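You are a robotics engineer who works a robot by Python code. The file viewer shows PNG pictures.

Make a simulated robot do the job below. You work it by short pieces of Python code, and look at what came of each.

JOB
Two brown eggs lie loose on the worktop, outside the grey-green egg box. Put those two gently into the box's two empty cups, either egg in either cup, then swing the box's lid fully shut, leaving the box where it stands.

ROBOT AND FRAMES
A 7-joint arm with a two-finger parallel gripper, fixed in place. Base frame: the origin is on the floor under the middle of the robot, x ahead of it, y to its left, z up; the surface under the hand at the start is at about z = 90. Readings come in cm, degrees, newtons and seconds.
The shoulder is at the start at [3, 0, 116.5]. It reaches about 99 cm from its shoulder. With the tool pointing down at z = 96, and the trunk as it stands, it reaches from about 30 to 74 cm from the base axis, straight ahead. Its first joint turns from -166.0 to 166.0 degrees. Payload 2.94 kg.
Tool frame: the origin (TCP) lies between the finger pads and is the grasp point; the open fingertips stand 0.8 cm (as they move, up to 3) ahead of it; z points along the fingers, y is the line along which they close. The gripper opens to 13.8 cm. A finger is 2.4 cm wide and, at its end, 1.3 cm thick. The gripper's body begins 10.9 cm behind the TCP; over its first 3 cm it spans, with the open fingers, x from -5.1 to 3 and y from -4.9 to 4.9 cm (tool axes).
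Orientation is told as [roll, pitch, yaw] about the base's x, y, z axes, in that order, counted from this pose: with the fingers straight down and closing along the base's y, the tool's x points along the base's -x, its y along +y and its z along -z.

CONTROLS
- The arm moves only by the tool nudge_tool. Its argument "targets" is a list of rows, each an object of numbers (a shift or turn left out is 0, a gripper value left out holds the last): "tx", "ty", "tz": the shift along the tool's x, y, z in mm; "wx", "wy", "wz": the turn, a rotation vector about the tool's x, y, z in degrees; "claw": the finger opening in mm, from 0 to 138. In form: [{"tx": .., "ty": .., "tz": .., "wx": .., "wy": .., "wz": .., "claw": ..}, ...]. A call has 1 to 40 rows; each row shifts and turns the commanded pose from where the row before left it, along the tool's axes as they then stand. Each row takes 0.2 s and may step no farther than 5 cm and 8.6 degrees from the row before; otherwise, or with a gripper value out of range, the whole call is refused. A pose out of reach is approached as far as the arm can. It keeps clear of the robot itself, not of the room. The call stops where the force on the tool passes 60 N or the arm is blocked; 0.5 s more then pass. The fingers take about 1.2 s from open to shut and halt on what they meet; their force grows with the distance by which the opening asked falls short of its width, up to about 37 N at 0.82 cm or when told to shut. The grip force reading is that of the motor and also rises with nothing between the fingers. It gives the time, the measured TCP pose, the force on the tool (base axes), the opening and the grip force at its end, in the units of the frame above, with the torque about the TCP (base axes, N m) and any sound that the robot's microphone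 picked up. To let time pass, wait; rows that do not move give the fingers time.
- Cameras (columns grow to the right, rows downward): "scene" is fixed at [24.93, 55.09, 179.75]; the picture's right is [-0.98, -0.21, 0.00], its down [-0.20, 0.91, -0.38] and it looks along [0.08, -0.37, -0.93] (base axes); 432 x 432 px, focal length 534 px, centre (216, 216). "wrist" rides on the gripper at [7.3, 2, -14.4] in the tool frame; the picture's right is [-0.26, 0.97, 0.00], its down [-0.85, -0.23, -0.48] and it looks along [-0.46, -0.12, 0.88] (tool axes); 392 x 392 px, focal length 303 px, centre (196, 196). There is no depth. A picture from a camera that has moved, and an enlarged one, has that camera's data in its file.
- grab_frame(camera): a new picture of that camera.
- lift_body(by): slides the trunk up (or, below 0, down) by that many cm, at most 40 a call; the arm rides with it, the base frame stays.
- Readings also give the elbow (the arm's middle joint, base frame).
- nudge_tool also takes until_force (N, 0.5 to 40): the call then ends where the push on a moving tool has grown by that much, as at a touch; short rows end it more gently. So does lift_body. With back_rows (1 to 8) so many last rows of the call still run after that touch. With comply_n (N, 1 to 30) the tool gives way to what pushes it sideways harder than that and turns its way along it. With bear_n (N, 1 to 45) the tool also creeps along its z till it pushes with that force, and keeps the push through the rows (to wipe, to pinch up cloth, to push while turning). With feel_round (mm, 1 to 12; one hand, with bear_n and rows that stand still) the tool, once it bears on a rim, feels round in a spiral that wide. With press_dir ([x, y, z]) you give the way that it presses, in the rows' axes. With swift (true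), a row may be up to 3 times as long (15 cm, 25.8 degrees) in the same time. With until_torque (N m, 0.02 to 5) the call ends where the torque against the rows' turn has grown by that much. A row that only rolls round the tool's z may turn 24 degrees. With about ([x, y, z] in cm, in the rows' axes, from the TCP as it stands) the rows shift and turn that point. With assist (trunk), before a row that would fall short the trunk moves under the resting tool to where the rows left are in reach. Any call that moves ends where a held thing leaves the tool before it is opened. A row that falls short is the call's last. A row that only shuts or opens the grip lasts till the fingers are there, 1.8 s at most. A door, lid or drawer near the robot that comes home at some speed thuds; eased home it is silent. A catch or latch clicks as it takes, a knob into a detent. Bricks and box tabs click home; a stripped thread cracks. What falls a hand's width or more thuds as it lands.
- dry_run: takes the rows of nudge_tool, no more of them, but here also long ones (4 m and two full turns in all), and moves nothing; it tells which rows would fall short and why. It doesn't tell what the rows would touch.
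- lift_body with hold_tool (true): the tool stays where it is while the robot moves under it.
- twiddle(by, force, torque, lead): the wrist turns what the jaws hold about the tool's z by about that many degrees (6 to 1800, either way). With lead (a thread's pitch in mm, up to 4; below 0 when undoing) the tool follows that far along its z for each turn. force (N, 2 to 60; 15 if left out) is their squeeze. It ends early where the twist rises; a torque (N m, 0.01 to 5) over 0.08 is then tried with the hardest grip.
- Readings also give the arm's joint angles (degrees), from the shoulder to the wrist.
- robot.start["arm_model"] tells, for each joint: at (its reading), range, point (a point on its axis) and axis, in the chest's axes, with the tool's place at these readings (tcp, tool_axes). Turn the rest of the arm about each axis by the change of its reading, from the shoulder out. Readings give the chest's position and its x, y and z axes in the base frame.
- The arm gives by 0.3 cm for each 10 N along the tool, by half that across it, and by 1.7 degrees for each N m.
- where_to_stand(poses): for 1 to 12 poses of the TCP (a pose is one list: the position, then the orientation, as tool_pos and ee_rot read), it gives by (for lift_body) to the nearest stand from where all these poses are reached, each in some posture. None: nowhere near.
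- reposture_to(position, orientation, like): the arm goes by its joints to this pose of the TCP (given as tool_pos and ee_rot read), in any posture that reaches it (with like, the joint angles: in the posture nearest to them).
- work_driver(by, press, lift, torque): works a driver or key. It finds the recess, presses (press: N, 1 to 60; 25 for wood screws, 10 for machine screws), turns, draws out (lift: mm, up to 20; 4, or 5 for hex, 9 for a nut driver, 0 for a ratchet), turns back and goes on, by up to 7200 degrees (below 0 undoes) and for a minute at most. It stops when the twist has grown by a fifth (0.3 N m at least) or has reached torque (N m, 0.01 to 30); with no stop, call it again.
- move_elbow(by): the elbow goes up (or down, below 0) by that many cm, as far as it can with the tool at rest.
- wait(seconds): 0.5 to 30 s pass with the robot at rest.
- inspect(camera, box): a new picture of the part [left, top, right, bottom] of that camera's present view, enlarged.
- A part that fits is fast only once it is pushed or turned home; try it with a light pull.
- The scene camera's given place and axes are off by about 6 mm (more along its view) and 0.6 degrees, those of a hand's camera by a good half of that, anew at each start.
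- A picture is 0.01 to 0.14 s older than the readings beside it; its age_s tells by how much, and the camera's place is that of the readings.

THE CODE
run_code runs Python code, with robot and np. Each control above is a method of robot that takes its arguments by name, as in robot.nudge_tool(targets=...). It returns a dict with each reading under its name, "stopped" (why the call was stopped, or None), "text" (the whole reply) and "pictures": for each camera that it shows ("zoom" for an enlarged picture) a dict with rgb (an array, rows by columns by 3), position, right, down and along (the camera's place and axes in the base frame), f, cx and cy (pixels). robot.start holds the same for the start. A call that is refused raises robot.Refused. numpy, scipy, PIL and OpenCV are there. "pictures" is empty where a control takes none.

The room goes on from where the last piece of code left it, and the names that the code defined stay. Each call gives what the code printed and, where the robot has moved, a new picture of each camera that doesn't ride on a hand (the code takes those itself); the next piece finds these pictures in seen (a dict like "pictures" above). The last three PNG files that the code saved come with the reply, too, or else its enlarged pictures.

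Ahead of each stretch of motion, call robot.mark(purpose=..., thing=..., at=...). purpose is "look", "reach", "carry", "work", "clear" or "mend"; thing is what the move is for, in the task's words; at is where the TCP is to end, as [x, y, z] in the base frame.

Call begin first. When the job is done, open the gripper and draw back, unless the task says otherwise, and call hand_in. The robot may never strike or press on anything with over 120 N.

Request:
begin()

```text
The code runs in /workdir/runs/start0.
time_s: 0.0
tool_pos: [38.74, 16.09, 126.75]
ee_rot: [-0.1, 0.0, -0.1]
wrist_force: [1.2, -0.2, -0.2]
wrist_torque: [0.02, 0.01, -0.03]
grip_width: 13.78
gripper_force: 0.1
joint angles: [-24.0, 1.2, 0.1, 92.1, 0.0, 86.8, 24.1]
elbow: [6.74, 1.5, 152.73]
trunk travel left (down, up): [-38.6, 6.8]
chest position: [-0.0, -0.05, 116.51]
chest axes: [[1.0, 0.0004, 0.0], [-0.0004, 1.0, 0.0], [0.0, 0.0, 1.0]]
at 0 s; pictures: scene
```

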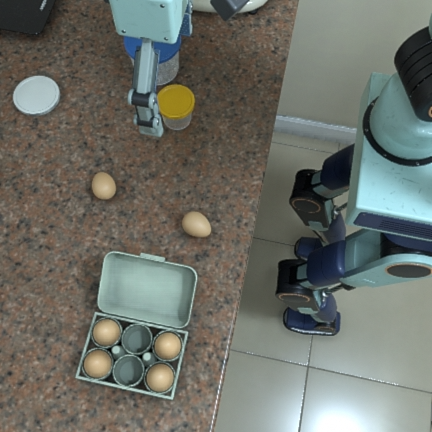

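```python
print(robot.start.keys())
print(robot.start['text'])
print(robot.start['arm_model'])
from PIL import Image
s=robot.start['pictures']['scene']
print({k:v for k,v in s.items() if k!='rgb'})
z=robot.inspect(camera='scene',box=[60,240,220,400])
print(z['text']); 
zb=z['pictures']['zoom']
print({k:v for k,v in zb.items() if k!='rgb'}, zb['rgb'].shape)
Image.fromarray(zb['rgb']).save('a.png')
z=robot.inspect(camera='scene',box=[75,130,225,280])
ze=z['pictures']['zoom']
Image.fromarray(ze['rgb']).save('b.png')
w=robot.grab_frame(camera='wrist')
w0=w['pictures']['wrist']
print({k:v for k,v in w0.items() if k!='rgb'})
Image.fromarray(w0['rgb']).resize((784,784),Image.LANCZOS).save('c.png')
```

```text
dict_keys(['stopped', 'text', 'time_s', 'tool_pos', 'ee_rot', 'wrist_force', 'wrist_torque', 'grip_width', 'gripper_force', 'joint angles', 'elbow', 'trunk travel left (down, up)', 'chest position', 'chest axes', 'pictures', 'arm_model'])
time_s: 0.0
tool_pos: [38.74, 16.09, 126.75]
ee_rot: [-0.1, 0.0, -0.1]
wrist_force: [1.2, -0.2, -0.2]
wrist_torque: [0.02, 0.01, -0.03]
grip_width: 13.78
gripper_force: 0.1
joint angles: [-24.0, 1.2, 0.1, 92.1, 0.0, 86.8, 24.1]
elbow: [6.74, 1.5, 152.73]
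trunk travel left (down, up): [-38.6, 6.8]
chest position: [-0.0, -0.05, 116.51]
chest axes: [[1.0, 0.0004, 0.0], [-0.0004, 1.0, 0.0], [0.0, 0.0, 1.0]]
{'at': [-23.95, 1.16, 0.14, 92.06, -0.01, 86.77, 24.08], 'range': [[-164.0, 164.0], [-84.0, 118.0], [-147.0, 147.0], [2.0, 147.0], [-164.0, 164.0], [-115.0, 115.0], [-172.0, 172.0]], 'point': [[3.0, 0.0, -14.0], [3.0, 0.0, 0.0], [3.2, 0.09, 10.8], [6.79, 1.69, 35.92], [17.17, 6.34, 38.71], [38.86, 16.04, 37.37], [38.86, 16.04, 30.37]], 'axis': [[0.0, 0.0, -1.0], [-0.406, 0.9139, 0.0], [0.0185, 0.0082, 0.9998], [-0.4083, 0.9128, 0.0001], [0.9114, 0.4077, -0.0563], [-0.4083, 0.9128, -0.0001], [0.0001, -0.0001, -1.0]], 'slides': [False, False, False, False, False, False, False], 'tcp': [38.87, 16.04, 10.17], 'tool_axes': [[-1.0, -0.0004, -0.0001], [-0.0004, 1.0, -0.0001], [0.0001, -0.0001, -1.0]]}
{'position': array([ 24.93,  55.09, 179.75]), 'right': array([-0.9773, -0.2117,  0.    ]), 'down': array([-0.1962,  0.906 , -0.3751]), 'along': array([ 0.0794, -0.3666, -0.927 ]), 'f': 533.8, 'cx': 216.0, 'cy': 216.0, 'age_s': 0.029}
2.70 times; it has an f, cx and cy of its own
{'position': array([ 24.93,  55.09, 179.75]), 'right': array([-0.9773, -0.2117,  0.    ]), 'down': array([-0.1962,  0.906 , -0.3751]), 'along': array([ 0.0794, -0.3666, -0.927 ]), 'f': 1441.2, 'cx': 421.2, 'cy': -64.8, 'age_s': 0.029} (432, 432, 3)
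{'position': array([ 31.48,  18.12, 141.  ]), 'right': array([ 0.2627,  0.9649, -0.0012]), 'down': array([ 0.8497, -0.2307,  0.4742]), 'along': array([ 0.4572, -0.1257, -0.8805]), 'f': 303.4, 'cx': 196.0, 'cy': 196.0, 'age_s': 0.037}
at 0 s; pictures: a.png, b.png, c.png
```

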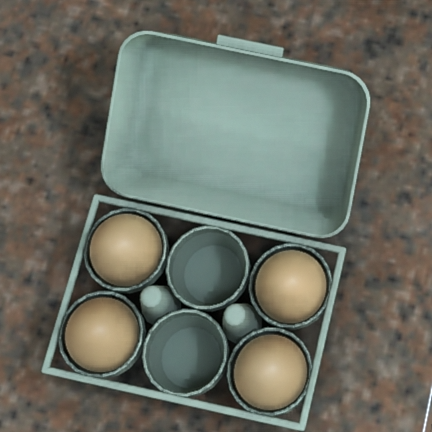

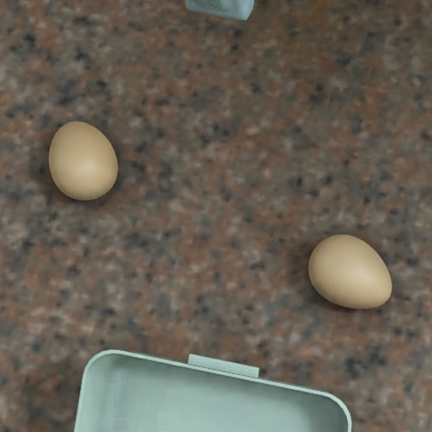

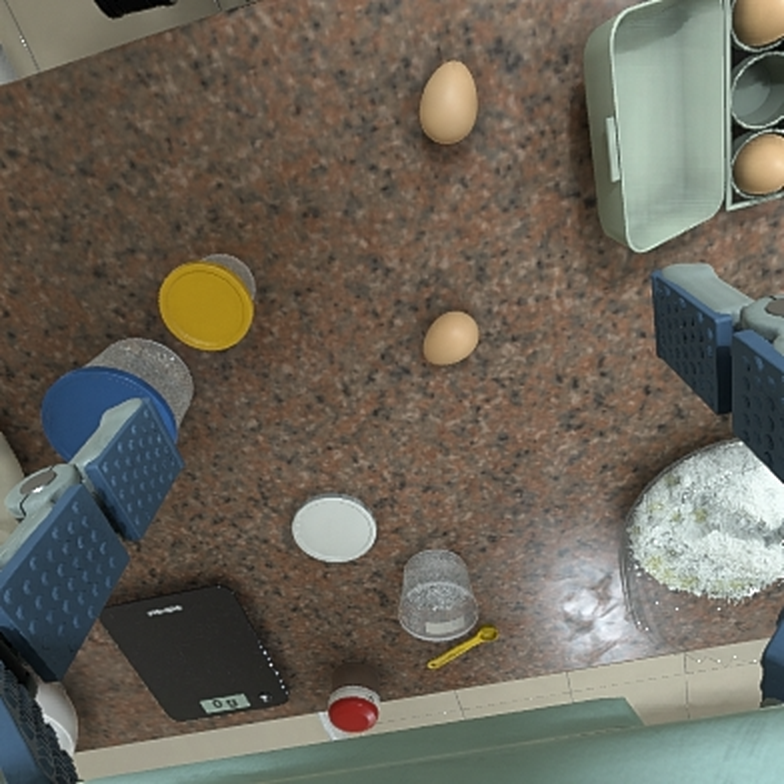

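```python
import cv2
def zoom(cam,box,name,size=864):
    z=robot.inspect(camera=cam,box=box)['pictures']['zoom']
    z=dict(z)
    k=size/z['rgb'].shape[1]
    im=Image.fromarray(z['rgb']).resize((size,int(round(z['rgb'].shape[0]*k))),Image.BICUBIC)
    z['rgb']=np.array(im); z['f']*=k; z['cx']*=k; z['cy']*=k
    if name: im.save(name)
    return z
def ray(c,u,v):
    d=np.array(c['along'])+np.array(c['right'])*(u-c['cx'])/c['f']+np.array(c['down'])*(v-c['cy'])/c['f']
    return np.array(c['position'],float),d/np.linalg.norm(d)
def onz(c,u,v,z):
    p,d=ray(c,u,v); return p+d*(z-p[2])/d[2]
def proj(c,P):
    q=np.array(P,float)-c['position']
    zz=q@c['along']
    return np.stack([c['cx']+c['f']*(q@c['right'])/zz,c['cy']+c['f']*(q@c['down'])/zz],-1)
def tri(*obs):
    A=np.zeros((3,3));b=np.zeros(3)
    for c,u,v in obs:
        p,d=ray(c,u,v);M=np.eye(3)-np.outer(d,d);A+=M;b+=M@p
    X=np.linalg.solve(A,b)
    res=[np.linalg.norm(np.cross(X-ray(*o)[0],ray(*o)[1])) for o in obs]
    return X.round(2),np.round(res,2)
sb=zoom('scene',[70,290,190,410],'a.png')
sl=zoom('scene',[85,230,205,350],'b.png')
wb=zoom('wrist',[262,0,392,130],'c.png')
```

```text
at 0 s; pictures: a.png, b.png, c.png
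```

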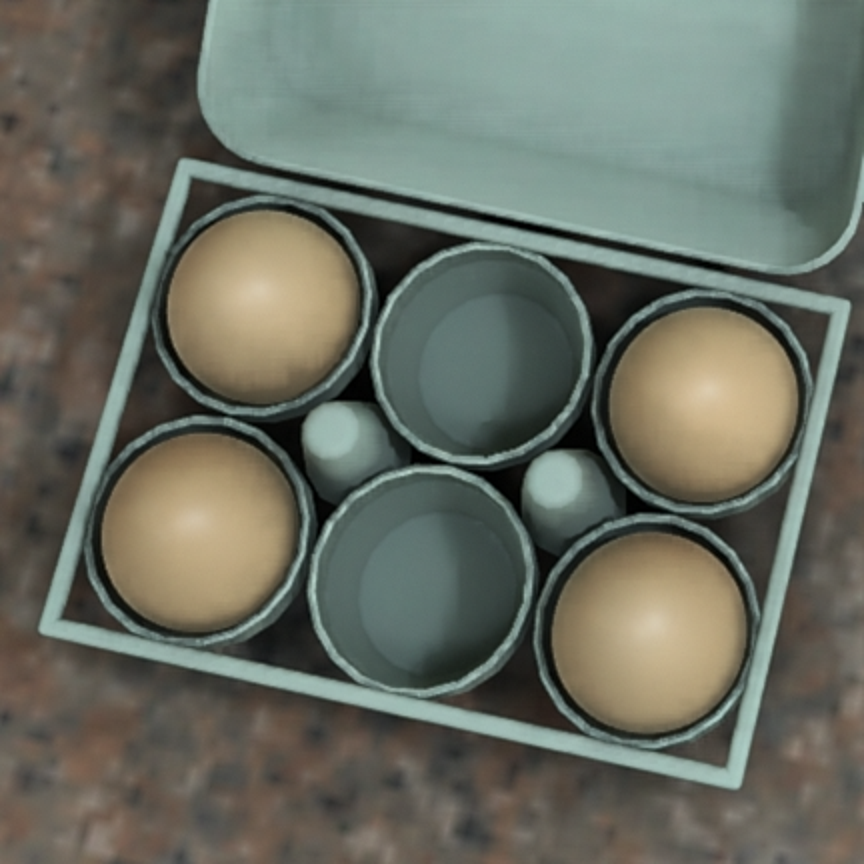

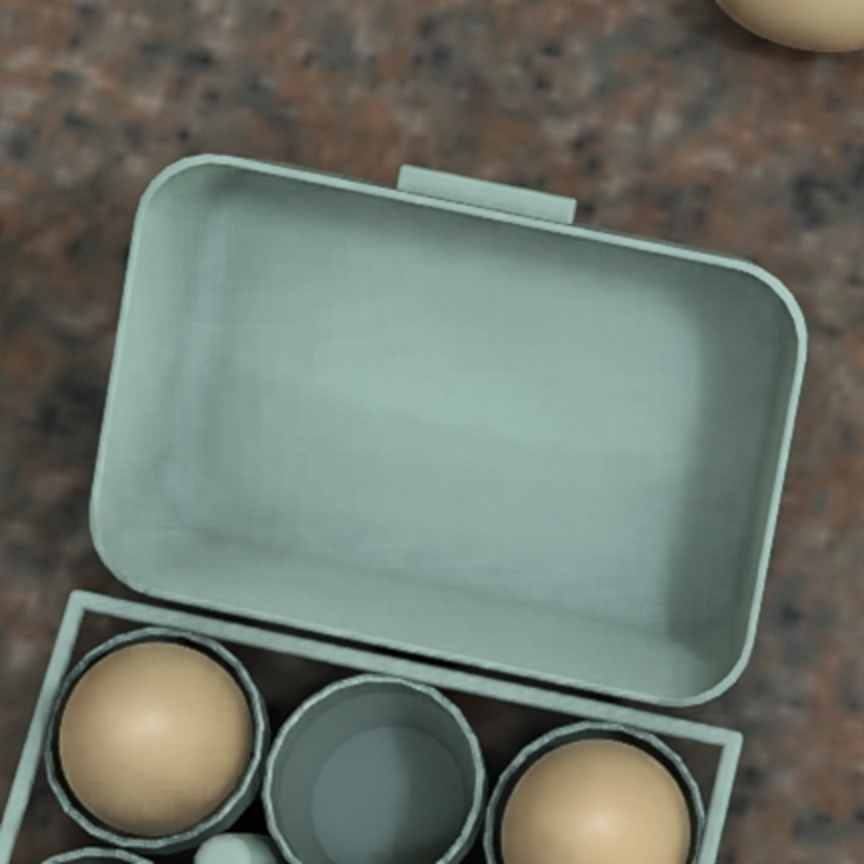

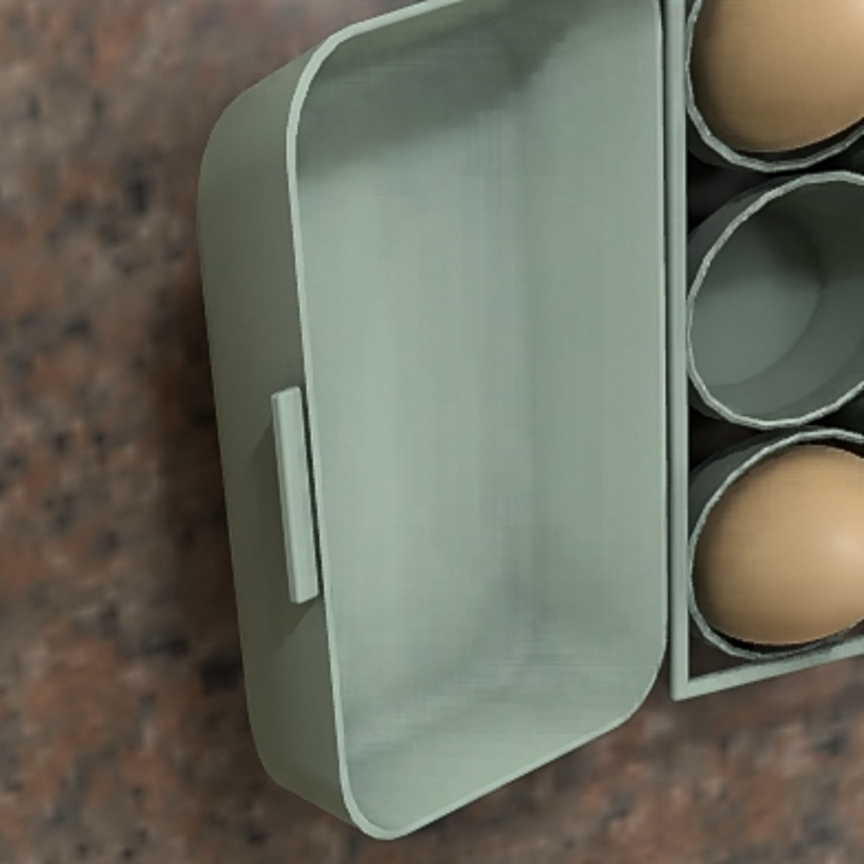

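```python
print('corner far hinge',tri((sb,181,160),(wb,674,699)))
print('tab far',tri((sl,402,167),(wb,293,602)))
print('tab near',tri((sl,576,199),(wb,273,394)))
se1=zoom('scene',[160,188,232,260],'a.png')
se2=zoom('scene',[68,150,140,222],None)
we1=zoom('wrist',[190,18,258,86],None)
we2=zoom('wrist',[192,135,260,203],None)
im=np.vstack([np.hstack([se1['rgb'],se2['rgb']]),np.hstack([we1['rgb'],we2['rgb']])])
Image.fromarray(im).resize((1152,1152)).save('a.png')
```

```text
corner far hinge (array([48.48, 41.27, 91.21]), array([0.07, 0.07]))
tab far (array([42.61, 31.14, 96.29]), array([0.13, 0.13]))
tab near (array([38.45, 31.09, 96.5 ]), array([0.18, 0.18]))
at 0 s; pictures: a.png
```

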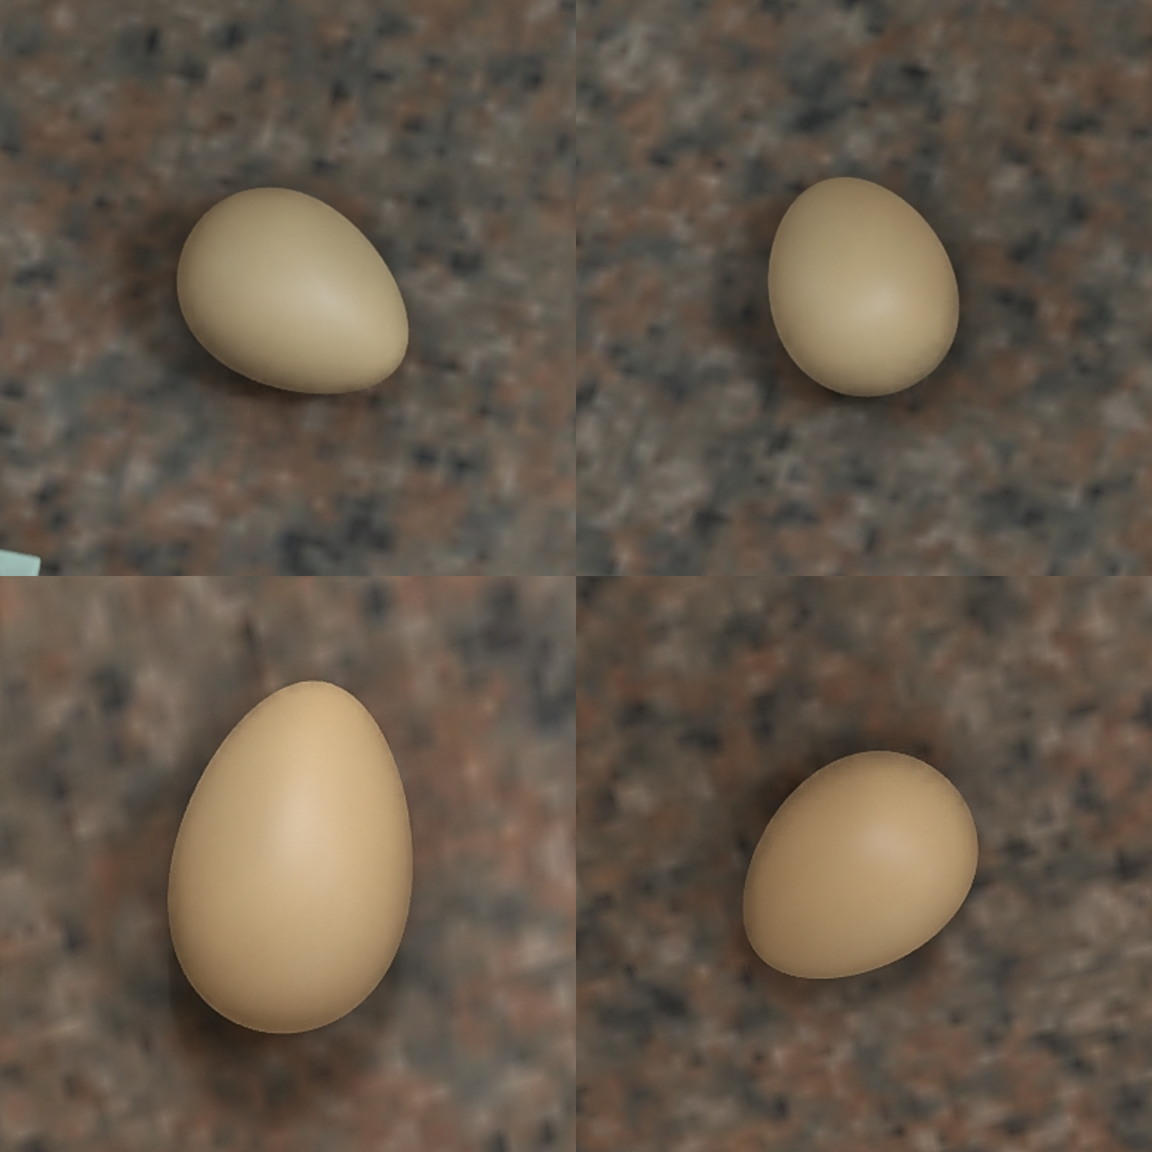

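```python
print('egg1',tri((se1,293*1.5,291*1.5),(we1,290*1.5,(860-576)*1.5)))
print('egg2',tri((se2,(863-576)*1.5,287*1.5),(we2,(861-576)*1.5,(865-576)*1.5)))
def mosaic(cam,n=3):
    c=dict(robot.grab_frame(camera=cam)['pictures'][cam])
    W=c['rgb'].shape[1]
    step=W/n
    rows=[]
    k=None
    for i in range(n):
        r=[]
        for j in range(n):
            z=robot.inspect(camera=cam,box=[j*step,i*step,(j+1)*step,(i+1)*step])['pictures']['zoom']
            if i==0 and j==0: z0=z
            r.append(z['rgb'])
            assert abs(z['cx']+j*z['rgb'].shape[1]-z0['cx'])<0.3 and abs(z['cy']+i*z['rgb'].shape[0]-z0['cy'])<0.3,(z['cx'],z0['cx'],z['f'])
        rows.append(np.hstack(r))
    c.update(rgb=np.vstack(rows),f=z0['f'],cx=z0['cx'],cy=z0['cy'])
    return c
S0=mosaic('scene',4); W0=mosaic('wrist',4)
print(S0['rgb'].shape,S0['f'],S0['cx'],W0['rgb'].shape,W0['f'],W0['cx'])
def ortho(c,z,x0=20,x1=80,y0=-10,y1=60,res=0.06):
    xs=np.arange(x0,x1,res);ys=np.arange(y0,y1,res)
    X,Y=np.meshgrid(xs,ys)
    P=np.stack([X,Y,np.full_like(X,z)],-1)
    uv=proj(c,P).astype(np.float32)-0.5
    return cv2.remap(c['rgb'],uv[...,0],uv[...,1],cv2.INTER_LINEAR)
o1=ortho(S0,90);o2=ortho(W0,90)
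Image.fromarray(np.hstack([o1,o2])[::-1]).save('a.png')
Image.fromarray(S0['rgb']).save('b.png')
Image.fromarray(W0['rgb']).save('c.png')
```

```text
egg1 (array([35.43, 21.62, 89.25]), array([0.35, 0.35]))
egg2 (array([54.71, 17.49, 88.47]), array([0.02, 0.02]))
(1728, 1728, 3) 2135.1 864.0 (1568, 1568, 3) 1213.5 784.0
at 0 s; pictures: a.png, b.png, c.png
```

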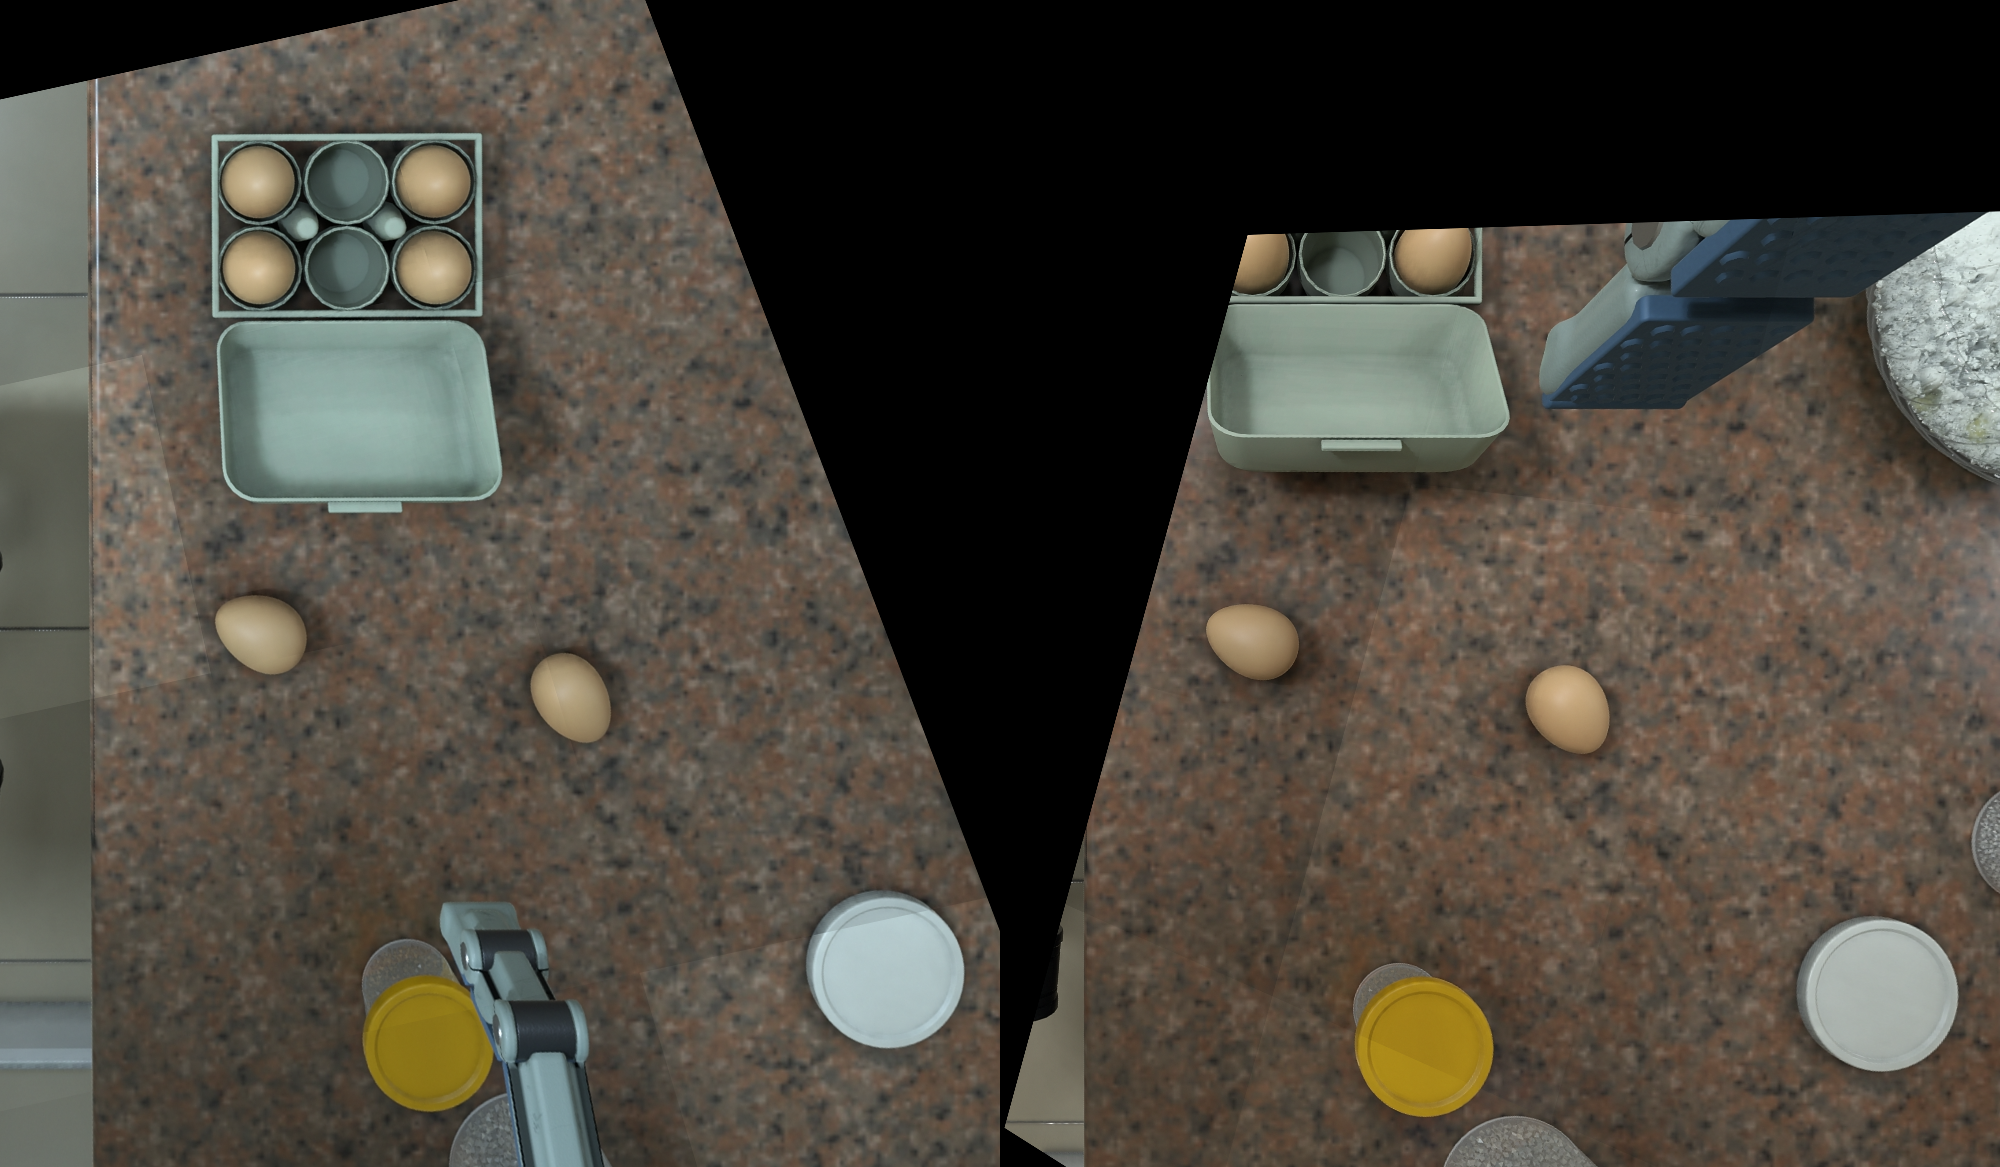

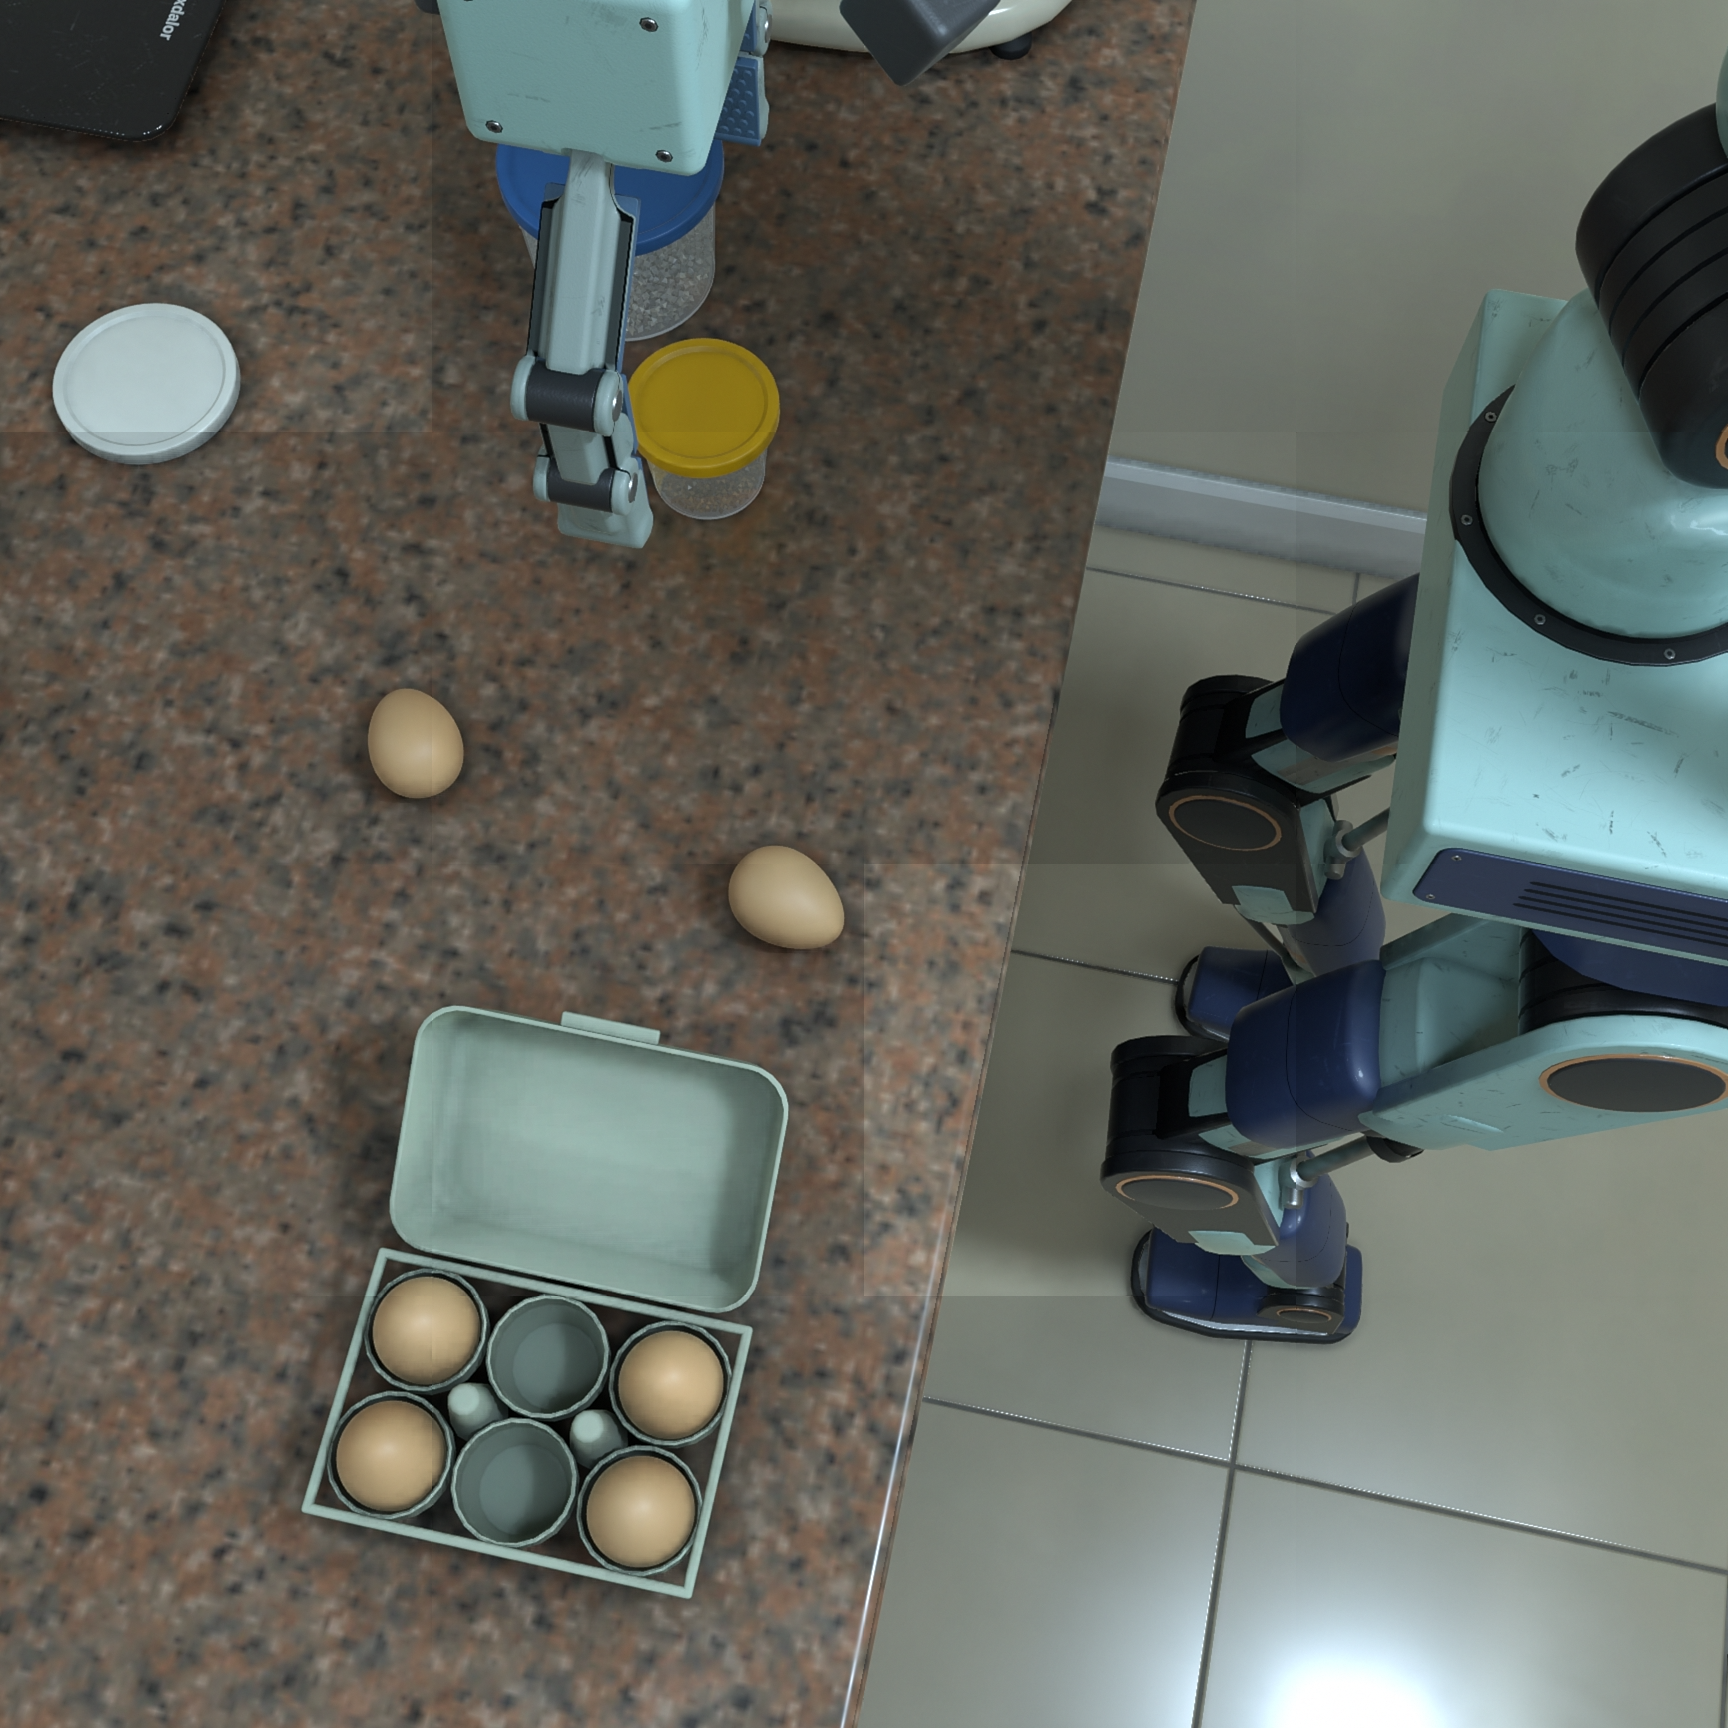

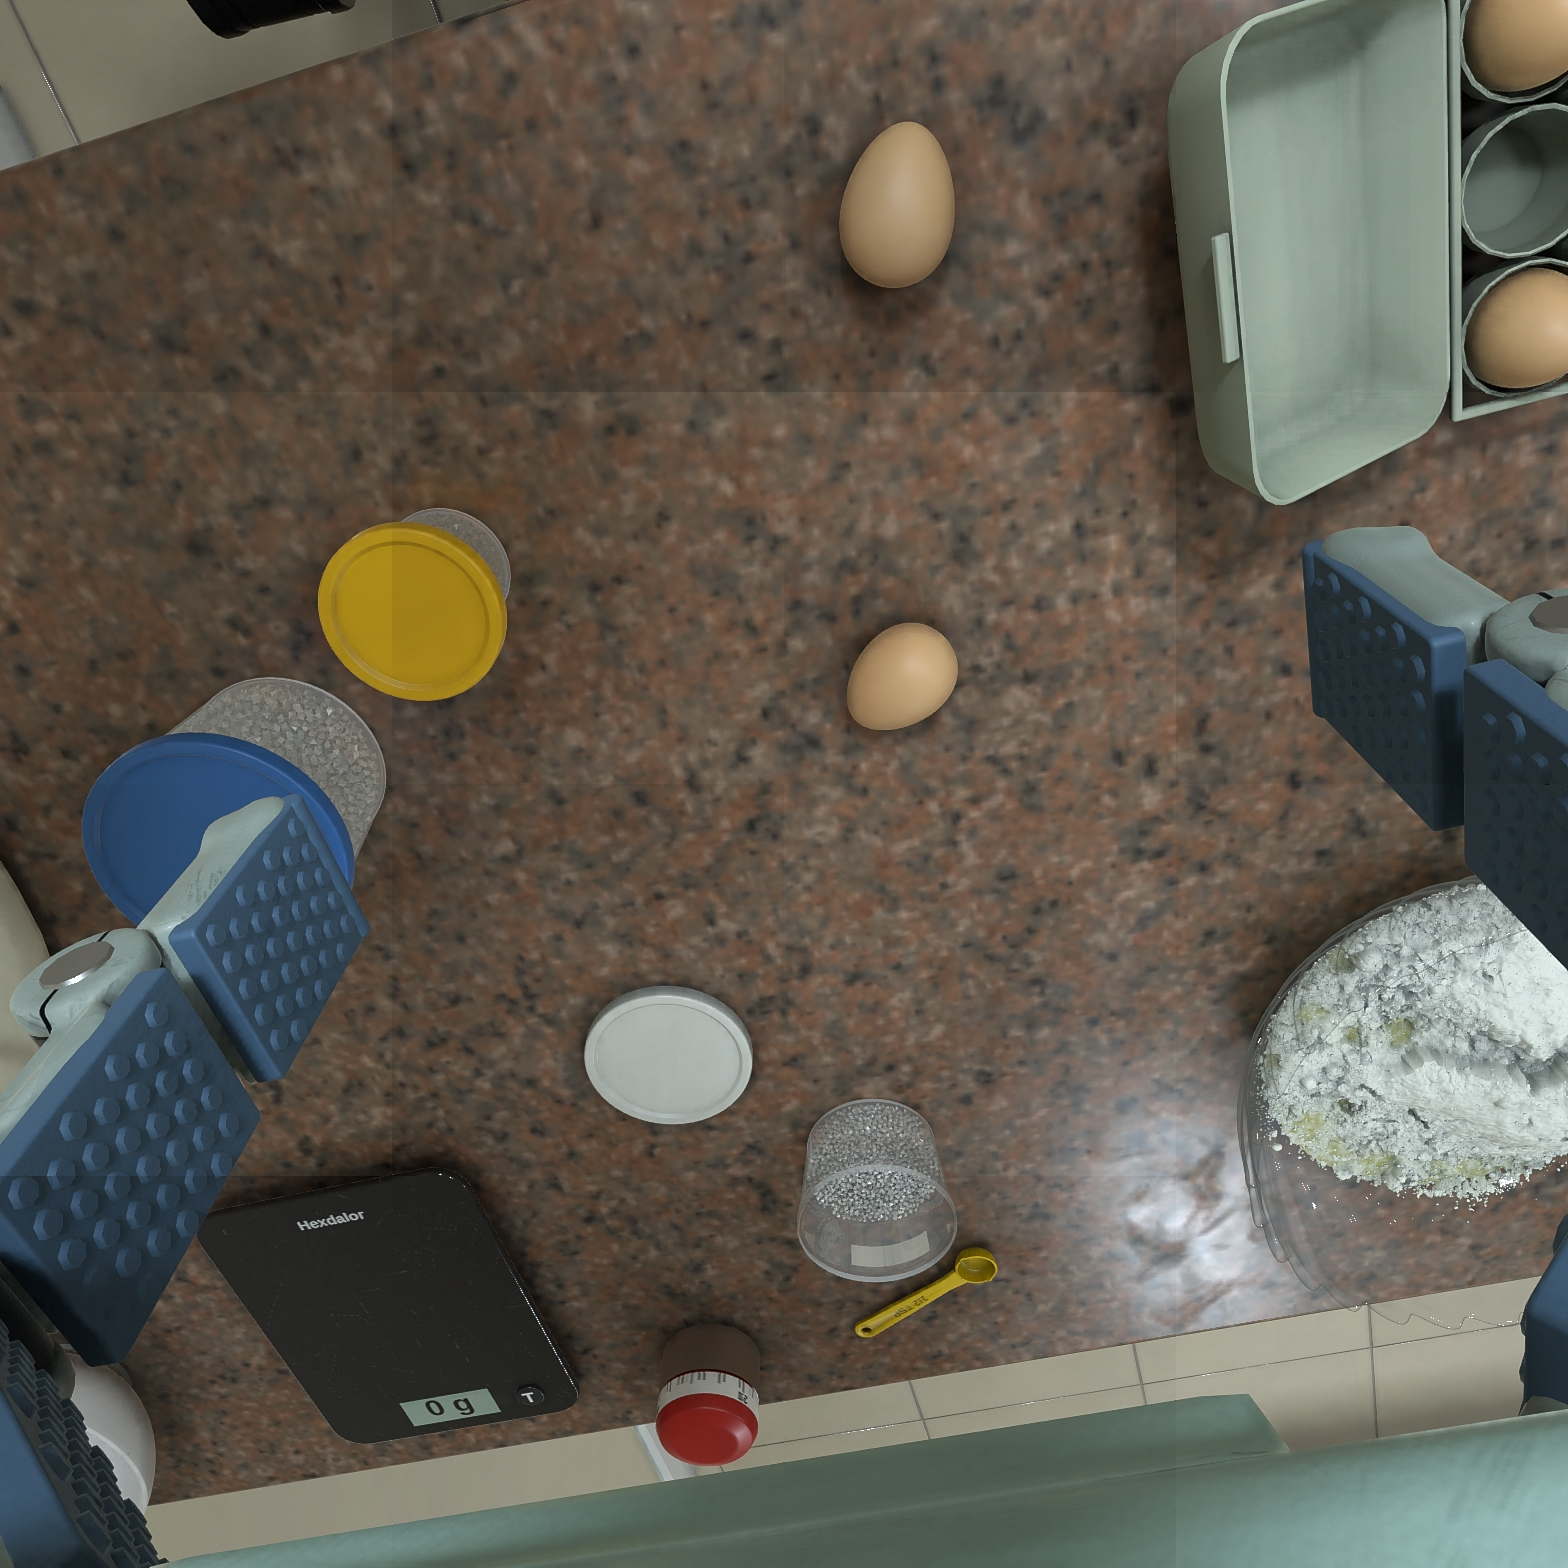

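```python
from scipy.spatial.transform import Rotation as Rot
from scipy.optimize import least_squares
def hp(im):
    g=im.astype(np.float32)
    g=np.log(g+8)
    return cv2.GaussianBlur(g,(0,0),1.2)-cv2.GaussianBlur(g,(0,0),10)
def match(c1,c2,z,x0=26,x1=80,y0=-10,y1=62,res=0.06,P=25,Sr=25,step=35,thr=0.75):
    a=ortho(c1,z,x0,x1,y0,y1,res);b=ortho(c2,z,x0,x1,y0,y1,res)
    va=a.sum(-1)>0;vb=b.sum(-1)>0
    A=hp(a);B=hp(b);out=[]
    for i in range(P+Sr,A.shape[0]-P-Sr,step):
        for j in range(P+Sr,A.shape[1]-P-Sr,step):
            if not va[i-P-8:i+P+9,j-P-8:j+P+9].all() or not vb[i-P-Sr:i+P+Sr+1,j-P-Sr:j+P+Sr+1].all(): continue
            r=cv2.matchTemplate(B[i-P-Sr:i+P+Sr+1,j-P-Sr:j+P+Sr+1],A[i-P:i+P+1,j-P:j+P+1],cv2.TM_CCOEFF_NORMED)
            _,m,_,(u,v)=cv2.minMaxLoc(r)
            if m<thr or u in(0,2*Sr) or v in (0,2*Sr): continue
            du=0.5*(r[v,u-1]-r[v,u+1])/(r[v,u-1]-2*m+r[v,u+1]);dv=0.5*(r[v-1,u]-r[v+1,u])/(r[v-1,u]-2*m+r[v+1,u])
            Pa=np.array([x0+j*res,y0+i*res,z]);Pb=Pa+np.array([u+du-Sr,v+dv-Sr,0])*res
            out.append(np.r_[proj(c1,Pa),proj(c2,Pb),m,Pa[:2],Pb[:2]-Pa[:2]])
    return np.array(out)
M0=match(S0,W0,87.5,Sr=35)
print(len(M0)); print(np.round(M0[::12,4:],2))
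X=np.array([np.r_[tri((S0,m[0],m[1]),(W0,m[2],m[3]))] for m in M0])
print(X[::12])
```

```text
348
[[ 9.80e-01  2.96e+01 -6.40e+00 -8.30e-01 -1.00e+00]
 [ 9.80e-01  6.32e+01 -6.40e+00 -1.70e-01 -1.09e+00]
 [ 9.60e-01  4.01e+01 -4.30e+00 -6.00e-01 -9.80e-01]
 [ 9.90e-01  2.96e+01 -2.20e+00 -8.00e-01 -8.90e-01]
 [ 9.90e-01  6.74e+01 -2.20e+00 -7.00e-02 -1.00e+00]
 [ 9.20e-01  5.90e+01 -1.00e-01 -2.20e-01 -9.20e-01]
 [ 9.80e-01  4.01e+01  2.00e+00 -5.60e-01 -8.10e-01]
 [ 9.80e-01  2.96e+01  4.10e+00 -7.70e-01 -7.10e-01]
 [ 9.90e-01  6.32e+01  4.10e+00 -9.00e-02 -8.50e-01]
 [ 9.50e-01  4.01e+01  6.20e+00 -5.50e-01 -7.10e-01]
 [ 9.80e-01  6.53e+01  6.20e+00 -4.00e-02 -8.10e-01]
 [ 9.90e-01  4.22e+01  8.30e+00 -4.80e-01 -6.60e-01]
 [ 9.80e-01  6.74e+01  8.30e+00  1.00e-02 -7.60e-01]
 [ 9.90e-01  4.43e+01  1.04e+01 -4.20e-01 -6.20e-01]
 [ 9.90e-01  6.95e+01  1.04e+01  5.00e-02 -7.20e-01]
 [ 9.80e-01  4.85e+01  1.25e+01 -3.20e-01 -5.80e-01]
 [ 9.90e-01  7.37e+01  1.25e+01  1.20e-01 -6.80e-01]
 [ 8.70e-01  5.48e+01  1.46e+01 -1.40e-01  3.50e-01]
 [ 9.30e-01  3.80e+01  1.67e+01 -5.10e-01 -4.10e-01]
 [ 9.90e-01  6.53e+01  1.67e+01  1.00e-02 -5.50e-01]
 [ 9.10e-01  5.27e+01  1.88e+01 -6.00e-02  1.40e-01]
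 [ 9.70e-01  4.43e+01  2.09e+01 -3.50e-01 -3.50e-01]
 [ 8.40e-01  3.59e+01  2.30e+01 -6.70e-01  6.80e-01]
 [ 9.90e-01  6.11e+01  2.30e+01 -1.00e-02 -3.80e-01]
 [ 9.90e-01  5.48e+01  2.51e+01 -1.30e-01 -2.80e-01]
 [ 9.80e-01  5.06e+01  2.72e+01 -1.90e-01 -2.10e-01]
 [ 9.40e-01  5.90e+01  2.93e+01 -2.00e-02 -2.10e-01]
 [ 9.80e-01  6.53e+01  3.14e+01  1.30e-01 -2.00e-01]
 [ 9.80e-01  6.53e+01  3.56e+01  1.50e-01 -9.00e-02]]
[[ 2.919e+01 -7.820e+00  8.592e+01  5.800e-01  5.800e-01]
 [ 6.484e+01 -8.950e+00  8.402e+01  2.400e-01  2.400e-01]
 [ 4.054e+01 -7.340e+00  8.277e+01  3.300e-01  3.300e-01]
 [ 2.920e+01 -3.440e+00  8.596e+01  5.400e-01  5.400e-01]
 [ 6.879e+01 -4.030e+00  8.494e+01  2.500e-01  2.500e-01]
 [ 6.027e+01 -2.080e+00  8.434e+01  1.200e-01  1.200e-01]
 [ 4.031e+01  1.900e-01  8.434e+01  3.000e-01  3.000e-01]
 [ 2.922e+01  3.230e+00  8.628e+01  4.800e-01  4.800e-01]
 [ 6.431e+01  2.700e+00  8.518e+01  1.600e-01  1.600e-01]
 [ 4.021e+01  4.910e+00  8.506e+01  2.900e-01  2.900e-01]
 [ 6.633e+01  5.010e+00  8.550e+01  1.700e-01  1.700e-01]
 [ 4.239e+01  7.180e+00  8.524e+01  2.300e-01  2.300e-01]
 [ 6.835e+01  7.300e+00  8.580e+01  1.800e-01  1.800e-01]
 [ 4.454e+01  9.430e+00  8.542e+01  1.900e-01  1.900e-01]
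 [ 7.039e+01  9.540e+00  8.602e+01  1.900e-01  1.900e-01]
 [ 4.886e+01  1.168e+01  8.566e+01  1.100e-01  1.100e-01]
 [ 7.453e+01  1.179e+01  8.630e+01  2.100e-01  2.100e-01]
 [ 5.446e+01  1.496e+01  8.821e+01  1.100e-01  1.100e-01]
 [ 3.787e+01  1.627e+01  8.649e+01  2.700e-01  2.700e-01]
 [ 6.591e+01  1.615e+01  8.635e+01  1.100e-01  1.100e-01]
 [ 5.258e+01  1.892e+01  8.776e+01  4.000e-02  4.000e-02]
 [ 4.433e+01  2.058e+01  8.658e+01  1.600e-01  1.600e-01]
 [ 3.541e+01  2.354e+01  8.912e+01  3.000e-01  3.000e-01]
 [ 6.147e+01  2.269e+01  8.670e+01  6.000e-02  6.000e-02]
 [ 5.499e+01  2.489e+01  8.683e+01  3.000e-02  3.000e-02]
 [ 5.067e+01  2.706e+01  8.698e+01  7.000e-02  7.000e-02]
 [ 5.917e+01  2.917e+01  8.707e+01  2.000e-02  2.000e-02]
 [ 6.551e+01  3.129e+01  8.720e+01  9.000e-02  9.000e-02]
 [ 6.542e+01  3.555e+01  8.740e+01  8.000e-02  8.000e-02]]
at 0 s; pictures: none, as the robot has not moved
```

```python
np.set_printoptions(suppress=True,precision=3,linewidth=150)
def camR(c): 
    M=np.stack([c['right'],c['down'],c['along']],1); U,_,Vt=np.linalg.svd(M); return U@Vt
def corr(c,p):
    R=camR(c); R2=R@Rot.from_rotvec(np.radians(p[3:6])).as_matrix()
    d=dict(c); d['position']=np.array(c['position'])+R@p[:3]; d['right'],d['down'],d['along']=R2.T
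    return d
def is_scene(c): return np.linalg.norm(np.array(c['position'])-S0['position'])<0.01
PAR=np.zeros(13);PAR[12]=88
def C(c,par=None):
    par=PAR if par is None else par
    return corr(c,par[:6] if is_scene(c) else par[6:12])
def onzv(c,uv,z):
    d=c['along']+np.outer((uv[:,0]-c['cx'])/c['f'],c['right'])+np.outer((uv[:,1]-c['cy'])/c['f'],c['down'])
    return c['position']+d*((z-c['position'][2])/d[:,2])[:,None]
pairs=[(S0,W0,M0[M0[:,4]>0.95])]
def resid(par):
    r=[par[:3]/np.array([.35,.35,.6]),par[3:6]/0.35,par[6:9]/np.array([.2,.2,.3]),par[9:12]/0.2,[(par[12]-90)/3]]
    for a,b,M in pairs:
        e=(onzv(C(a,par),M[:,:2],par[12])-onzv(C(b,par),M[:,2:4],par[12]))[:,:2]/0.03
        r.append((e/np.sqrt(np.sqrt(1+e**2))).ravel())
    return np.concatenate(r)
sol=least_squares(resid,PAR);PAR=sol.x
print(PAR, np.sqrt(np.diag(np.linalg.inv(sol.jac.T@sol.jac))), np.median(np.abs(sol.fun[13:]))*0.03)
def T(*obs): return tri(*[(C(c),u,v) for c,u,v in obs])
print('corner far hinge',T((sb,181,160),(wb,674,699)))
print('tab far',T((sl,402,167),(wb,293,602)))
print('tab near',T((sl,576,199),(wb,273,394)))
print('egg1',T((se1,293*1.5,291*1.5),(we1,290*1.5,(860-576)*1.5)))
print('egg2',T((se2,(863-576)*1.5,287*1.5),(we2,(861-576)*1.5,(865-576)*1.5)))
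```

```text
[ 0.003 -0.425 -0.035  0.429  0.388  0.122  0.114 -0.076  0.044 -0.21  -0.24  -0.228 89.52 ] [0.207 0.241 0.519 0.037 0.085 0.156 0.188 0.177 0.271 0.059 0.087 0.148 0.661] 0.0041895653742126575
corner far hinge (array([47.85, 40.27, 92.86]), array([0.01, 0.01]))
tab far (array([42.06, 30.43, 98.17]), array([0.01, 0.01]))
tab near (array([38.05, 30.38, 98.3 ]), array([0.02, 0.02]))
egg1 (array([35.06, 21.23, 91.73]), array([0.07, 0.07]))
egg2 (array([53.39, 17.37, 91.63]), array([0.02, 0.02]))
at 0 s; pictures: none, as the robot has not moved
```

```python
def egg_contour(c,seed,rad):
    im=c['rgb']
    mask=np.full(im.shape[:2],cv2.GC_BGD,np.uint8)
    cv2.circle(mask,tuple(map(int,seed)),int(rad*2),int(cv2.GC_PR_BGD),-1)
    cv2.circle(mask,tuple(map(int,seed)),int(rad*1.1),int(cv2.GC_PR_FGD),-1)
    cv2.circle(mask,tuple(map(int,seed)),int(rad*0.9),int(cv2.GC_FGD),-1)
    cv2.grabCut(np.ascontiguousarray(im),mask,None,np.zeros((1,65)),np.zeros((1,65)),4,cv2.GC_INIT_WITH_MASK)
    m=((mask==1)|(mask==3)).astype(np.uint8)
    m=cv2.morphologyEx(m,cv2.MORPH_OPEN,np.ones((9,9),np.uint8))
    cs,_=cv2.findContours(m,cv2.RETR_EXTERNAL,cv2.CHAIN_APPROX_NONE)
    return max(cs,key=cv2.contourArea)[:,0,:].astype(float)+0.5
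cts={}
ims=[]
for n,c,sd,r in [('se1',se1,(440,436),135),('se2',se2,(430,430),135),('we1',we1,(435,426),175),('we2',we2,(428,433),148)]:
    ct=egg_contour(c,sd,r);cts[n]=ct
    im=c['rgb'].copy();cv2.polylines(im,[ct.astype(np.int32)],True,(0,255,0),1);ims.append(im[130:730,130:730])
Image.fromarray(np.vstack([np.hstack(ims[:2]),np.hstack(ims[2:])])).save('a.png')
def egg_pts(p):
    x,y,z,az,el,a,b,k=p
    ax=np.array([np.cos(np.radians(el))*np.cos(np.radians(az)),np.cos(np.radians(el))*np.sin(np.radians(az)),np.sin(np.radians(el))])
    u=np.array([-np.sin(np.radians(az)),np.cos(np.radians(az)),0]);v=np.cross(ax,u)
    t=np.linspace(0,np.pi,50)[:,None];ph=np.linspace(0,2*np.pi,72,endpoint=False)[None]
    s=np.cos(t)*np.ones_like(ph);r=b*np.sin(t)*(1-k*np.cos(t))
    return (np.array([x,y,z])+a*s[...,None]*ax+(r*np.cos(ph))[...,None]*u+(r*np.sin(ph))[...,None]*v).reshape(-1,3)
DIRS=np.stack([np.cos(np.linspace(0,2*np.pi,48,endpoint=False)),np.sin(np.linspace(0,2*np.pi,48,endpoint=False))])
def fit_egg(obs,p0):
    def f(p):
        P=egg_pts(p);return np.concatenate([(proj(C(c),P)@DIRS).max(0)-(ct@DIRS).max(0)-0.5 for c,ct in obs])
    s=least_squares(f,p0,loss='soft_l1',diff_step=1e-4);return s.x,np.median(np.abs(s.fun))
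E1=fit_egg([(se1,cts['se1']),(we1,cts['we1'])],[35,21.2,91.7,155,1,2.9,2.2,0.1]);print(E1)
E2=fit_egg([(se2,cts['se2']),(we2,cts['we2'])],[53.4,17.4,91.7,-55,1,2.9,2.2,0.1]);print(E2)
zr=92.86
for n,uv in dict(c1=(181,160),c2=(850,302),c3=(740,789),c4=(39,631),cupN=(483,356),cupF=(423,580),cupA=(265,307),cupB=(703,404),cupC=(200,531),cupD=(647,630)).items(): print(n,onz(C(sb),*uv,zr))
for uv in [(331,430),(553,479)]:
    for zz in (94,95,96): print('post',onz(C(sb),*uv,zz))
print('egg in box',T((sb,264,307),(wb,790,545)))
print('cupN',T((sb,483,356),(wb,803,299)))
```

```text
(array([ 35.043,  21.295,  91.538, 157.808,  -1.777,   2.786,   2.092,   0.166]), np.float64(0.4571185339048611))
(array([ 53.576,  17.189,  91.45 , -57.177,  -6.973,   2.78 ,   2.107,   0.16 ]), np.float64(0.34798902271452903))
c1 [47.855 40.268 92.86 ]
c2 [32.217 40.225 92.86 ]
c3 [32.172 50.824 92.86 ]
c4 [47.863 50.823 92.86 ]
cupN [39.971 43.101 92.86 ]
cupF [39.983 48.053 92.86 ]
cupA [45.042 43.069 92.86 ]
cupB [34.906 43.102 92.86 ]
cupC [45.052 48.066 92.86 ]
cupD [34.932 48.055 92.86 ]
post [42.609 45.493 94.   ]
post [42.404 45.6   95.   ]
post [42.199 45.708 96.   ]
post [37.587 45.496 94.   ]
post [37.441 45.604 95.   ]
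post [37.295 45.711 96.   ]
egg in box (array([45.15, 43.02, 92.43]), array([0.01, 0.01]))
cupN (array([39.99, 43.08, 92.67]), array([0.02, 0.02]))
at 0 s; pictures: a.png
```

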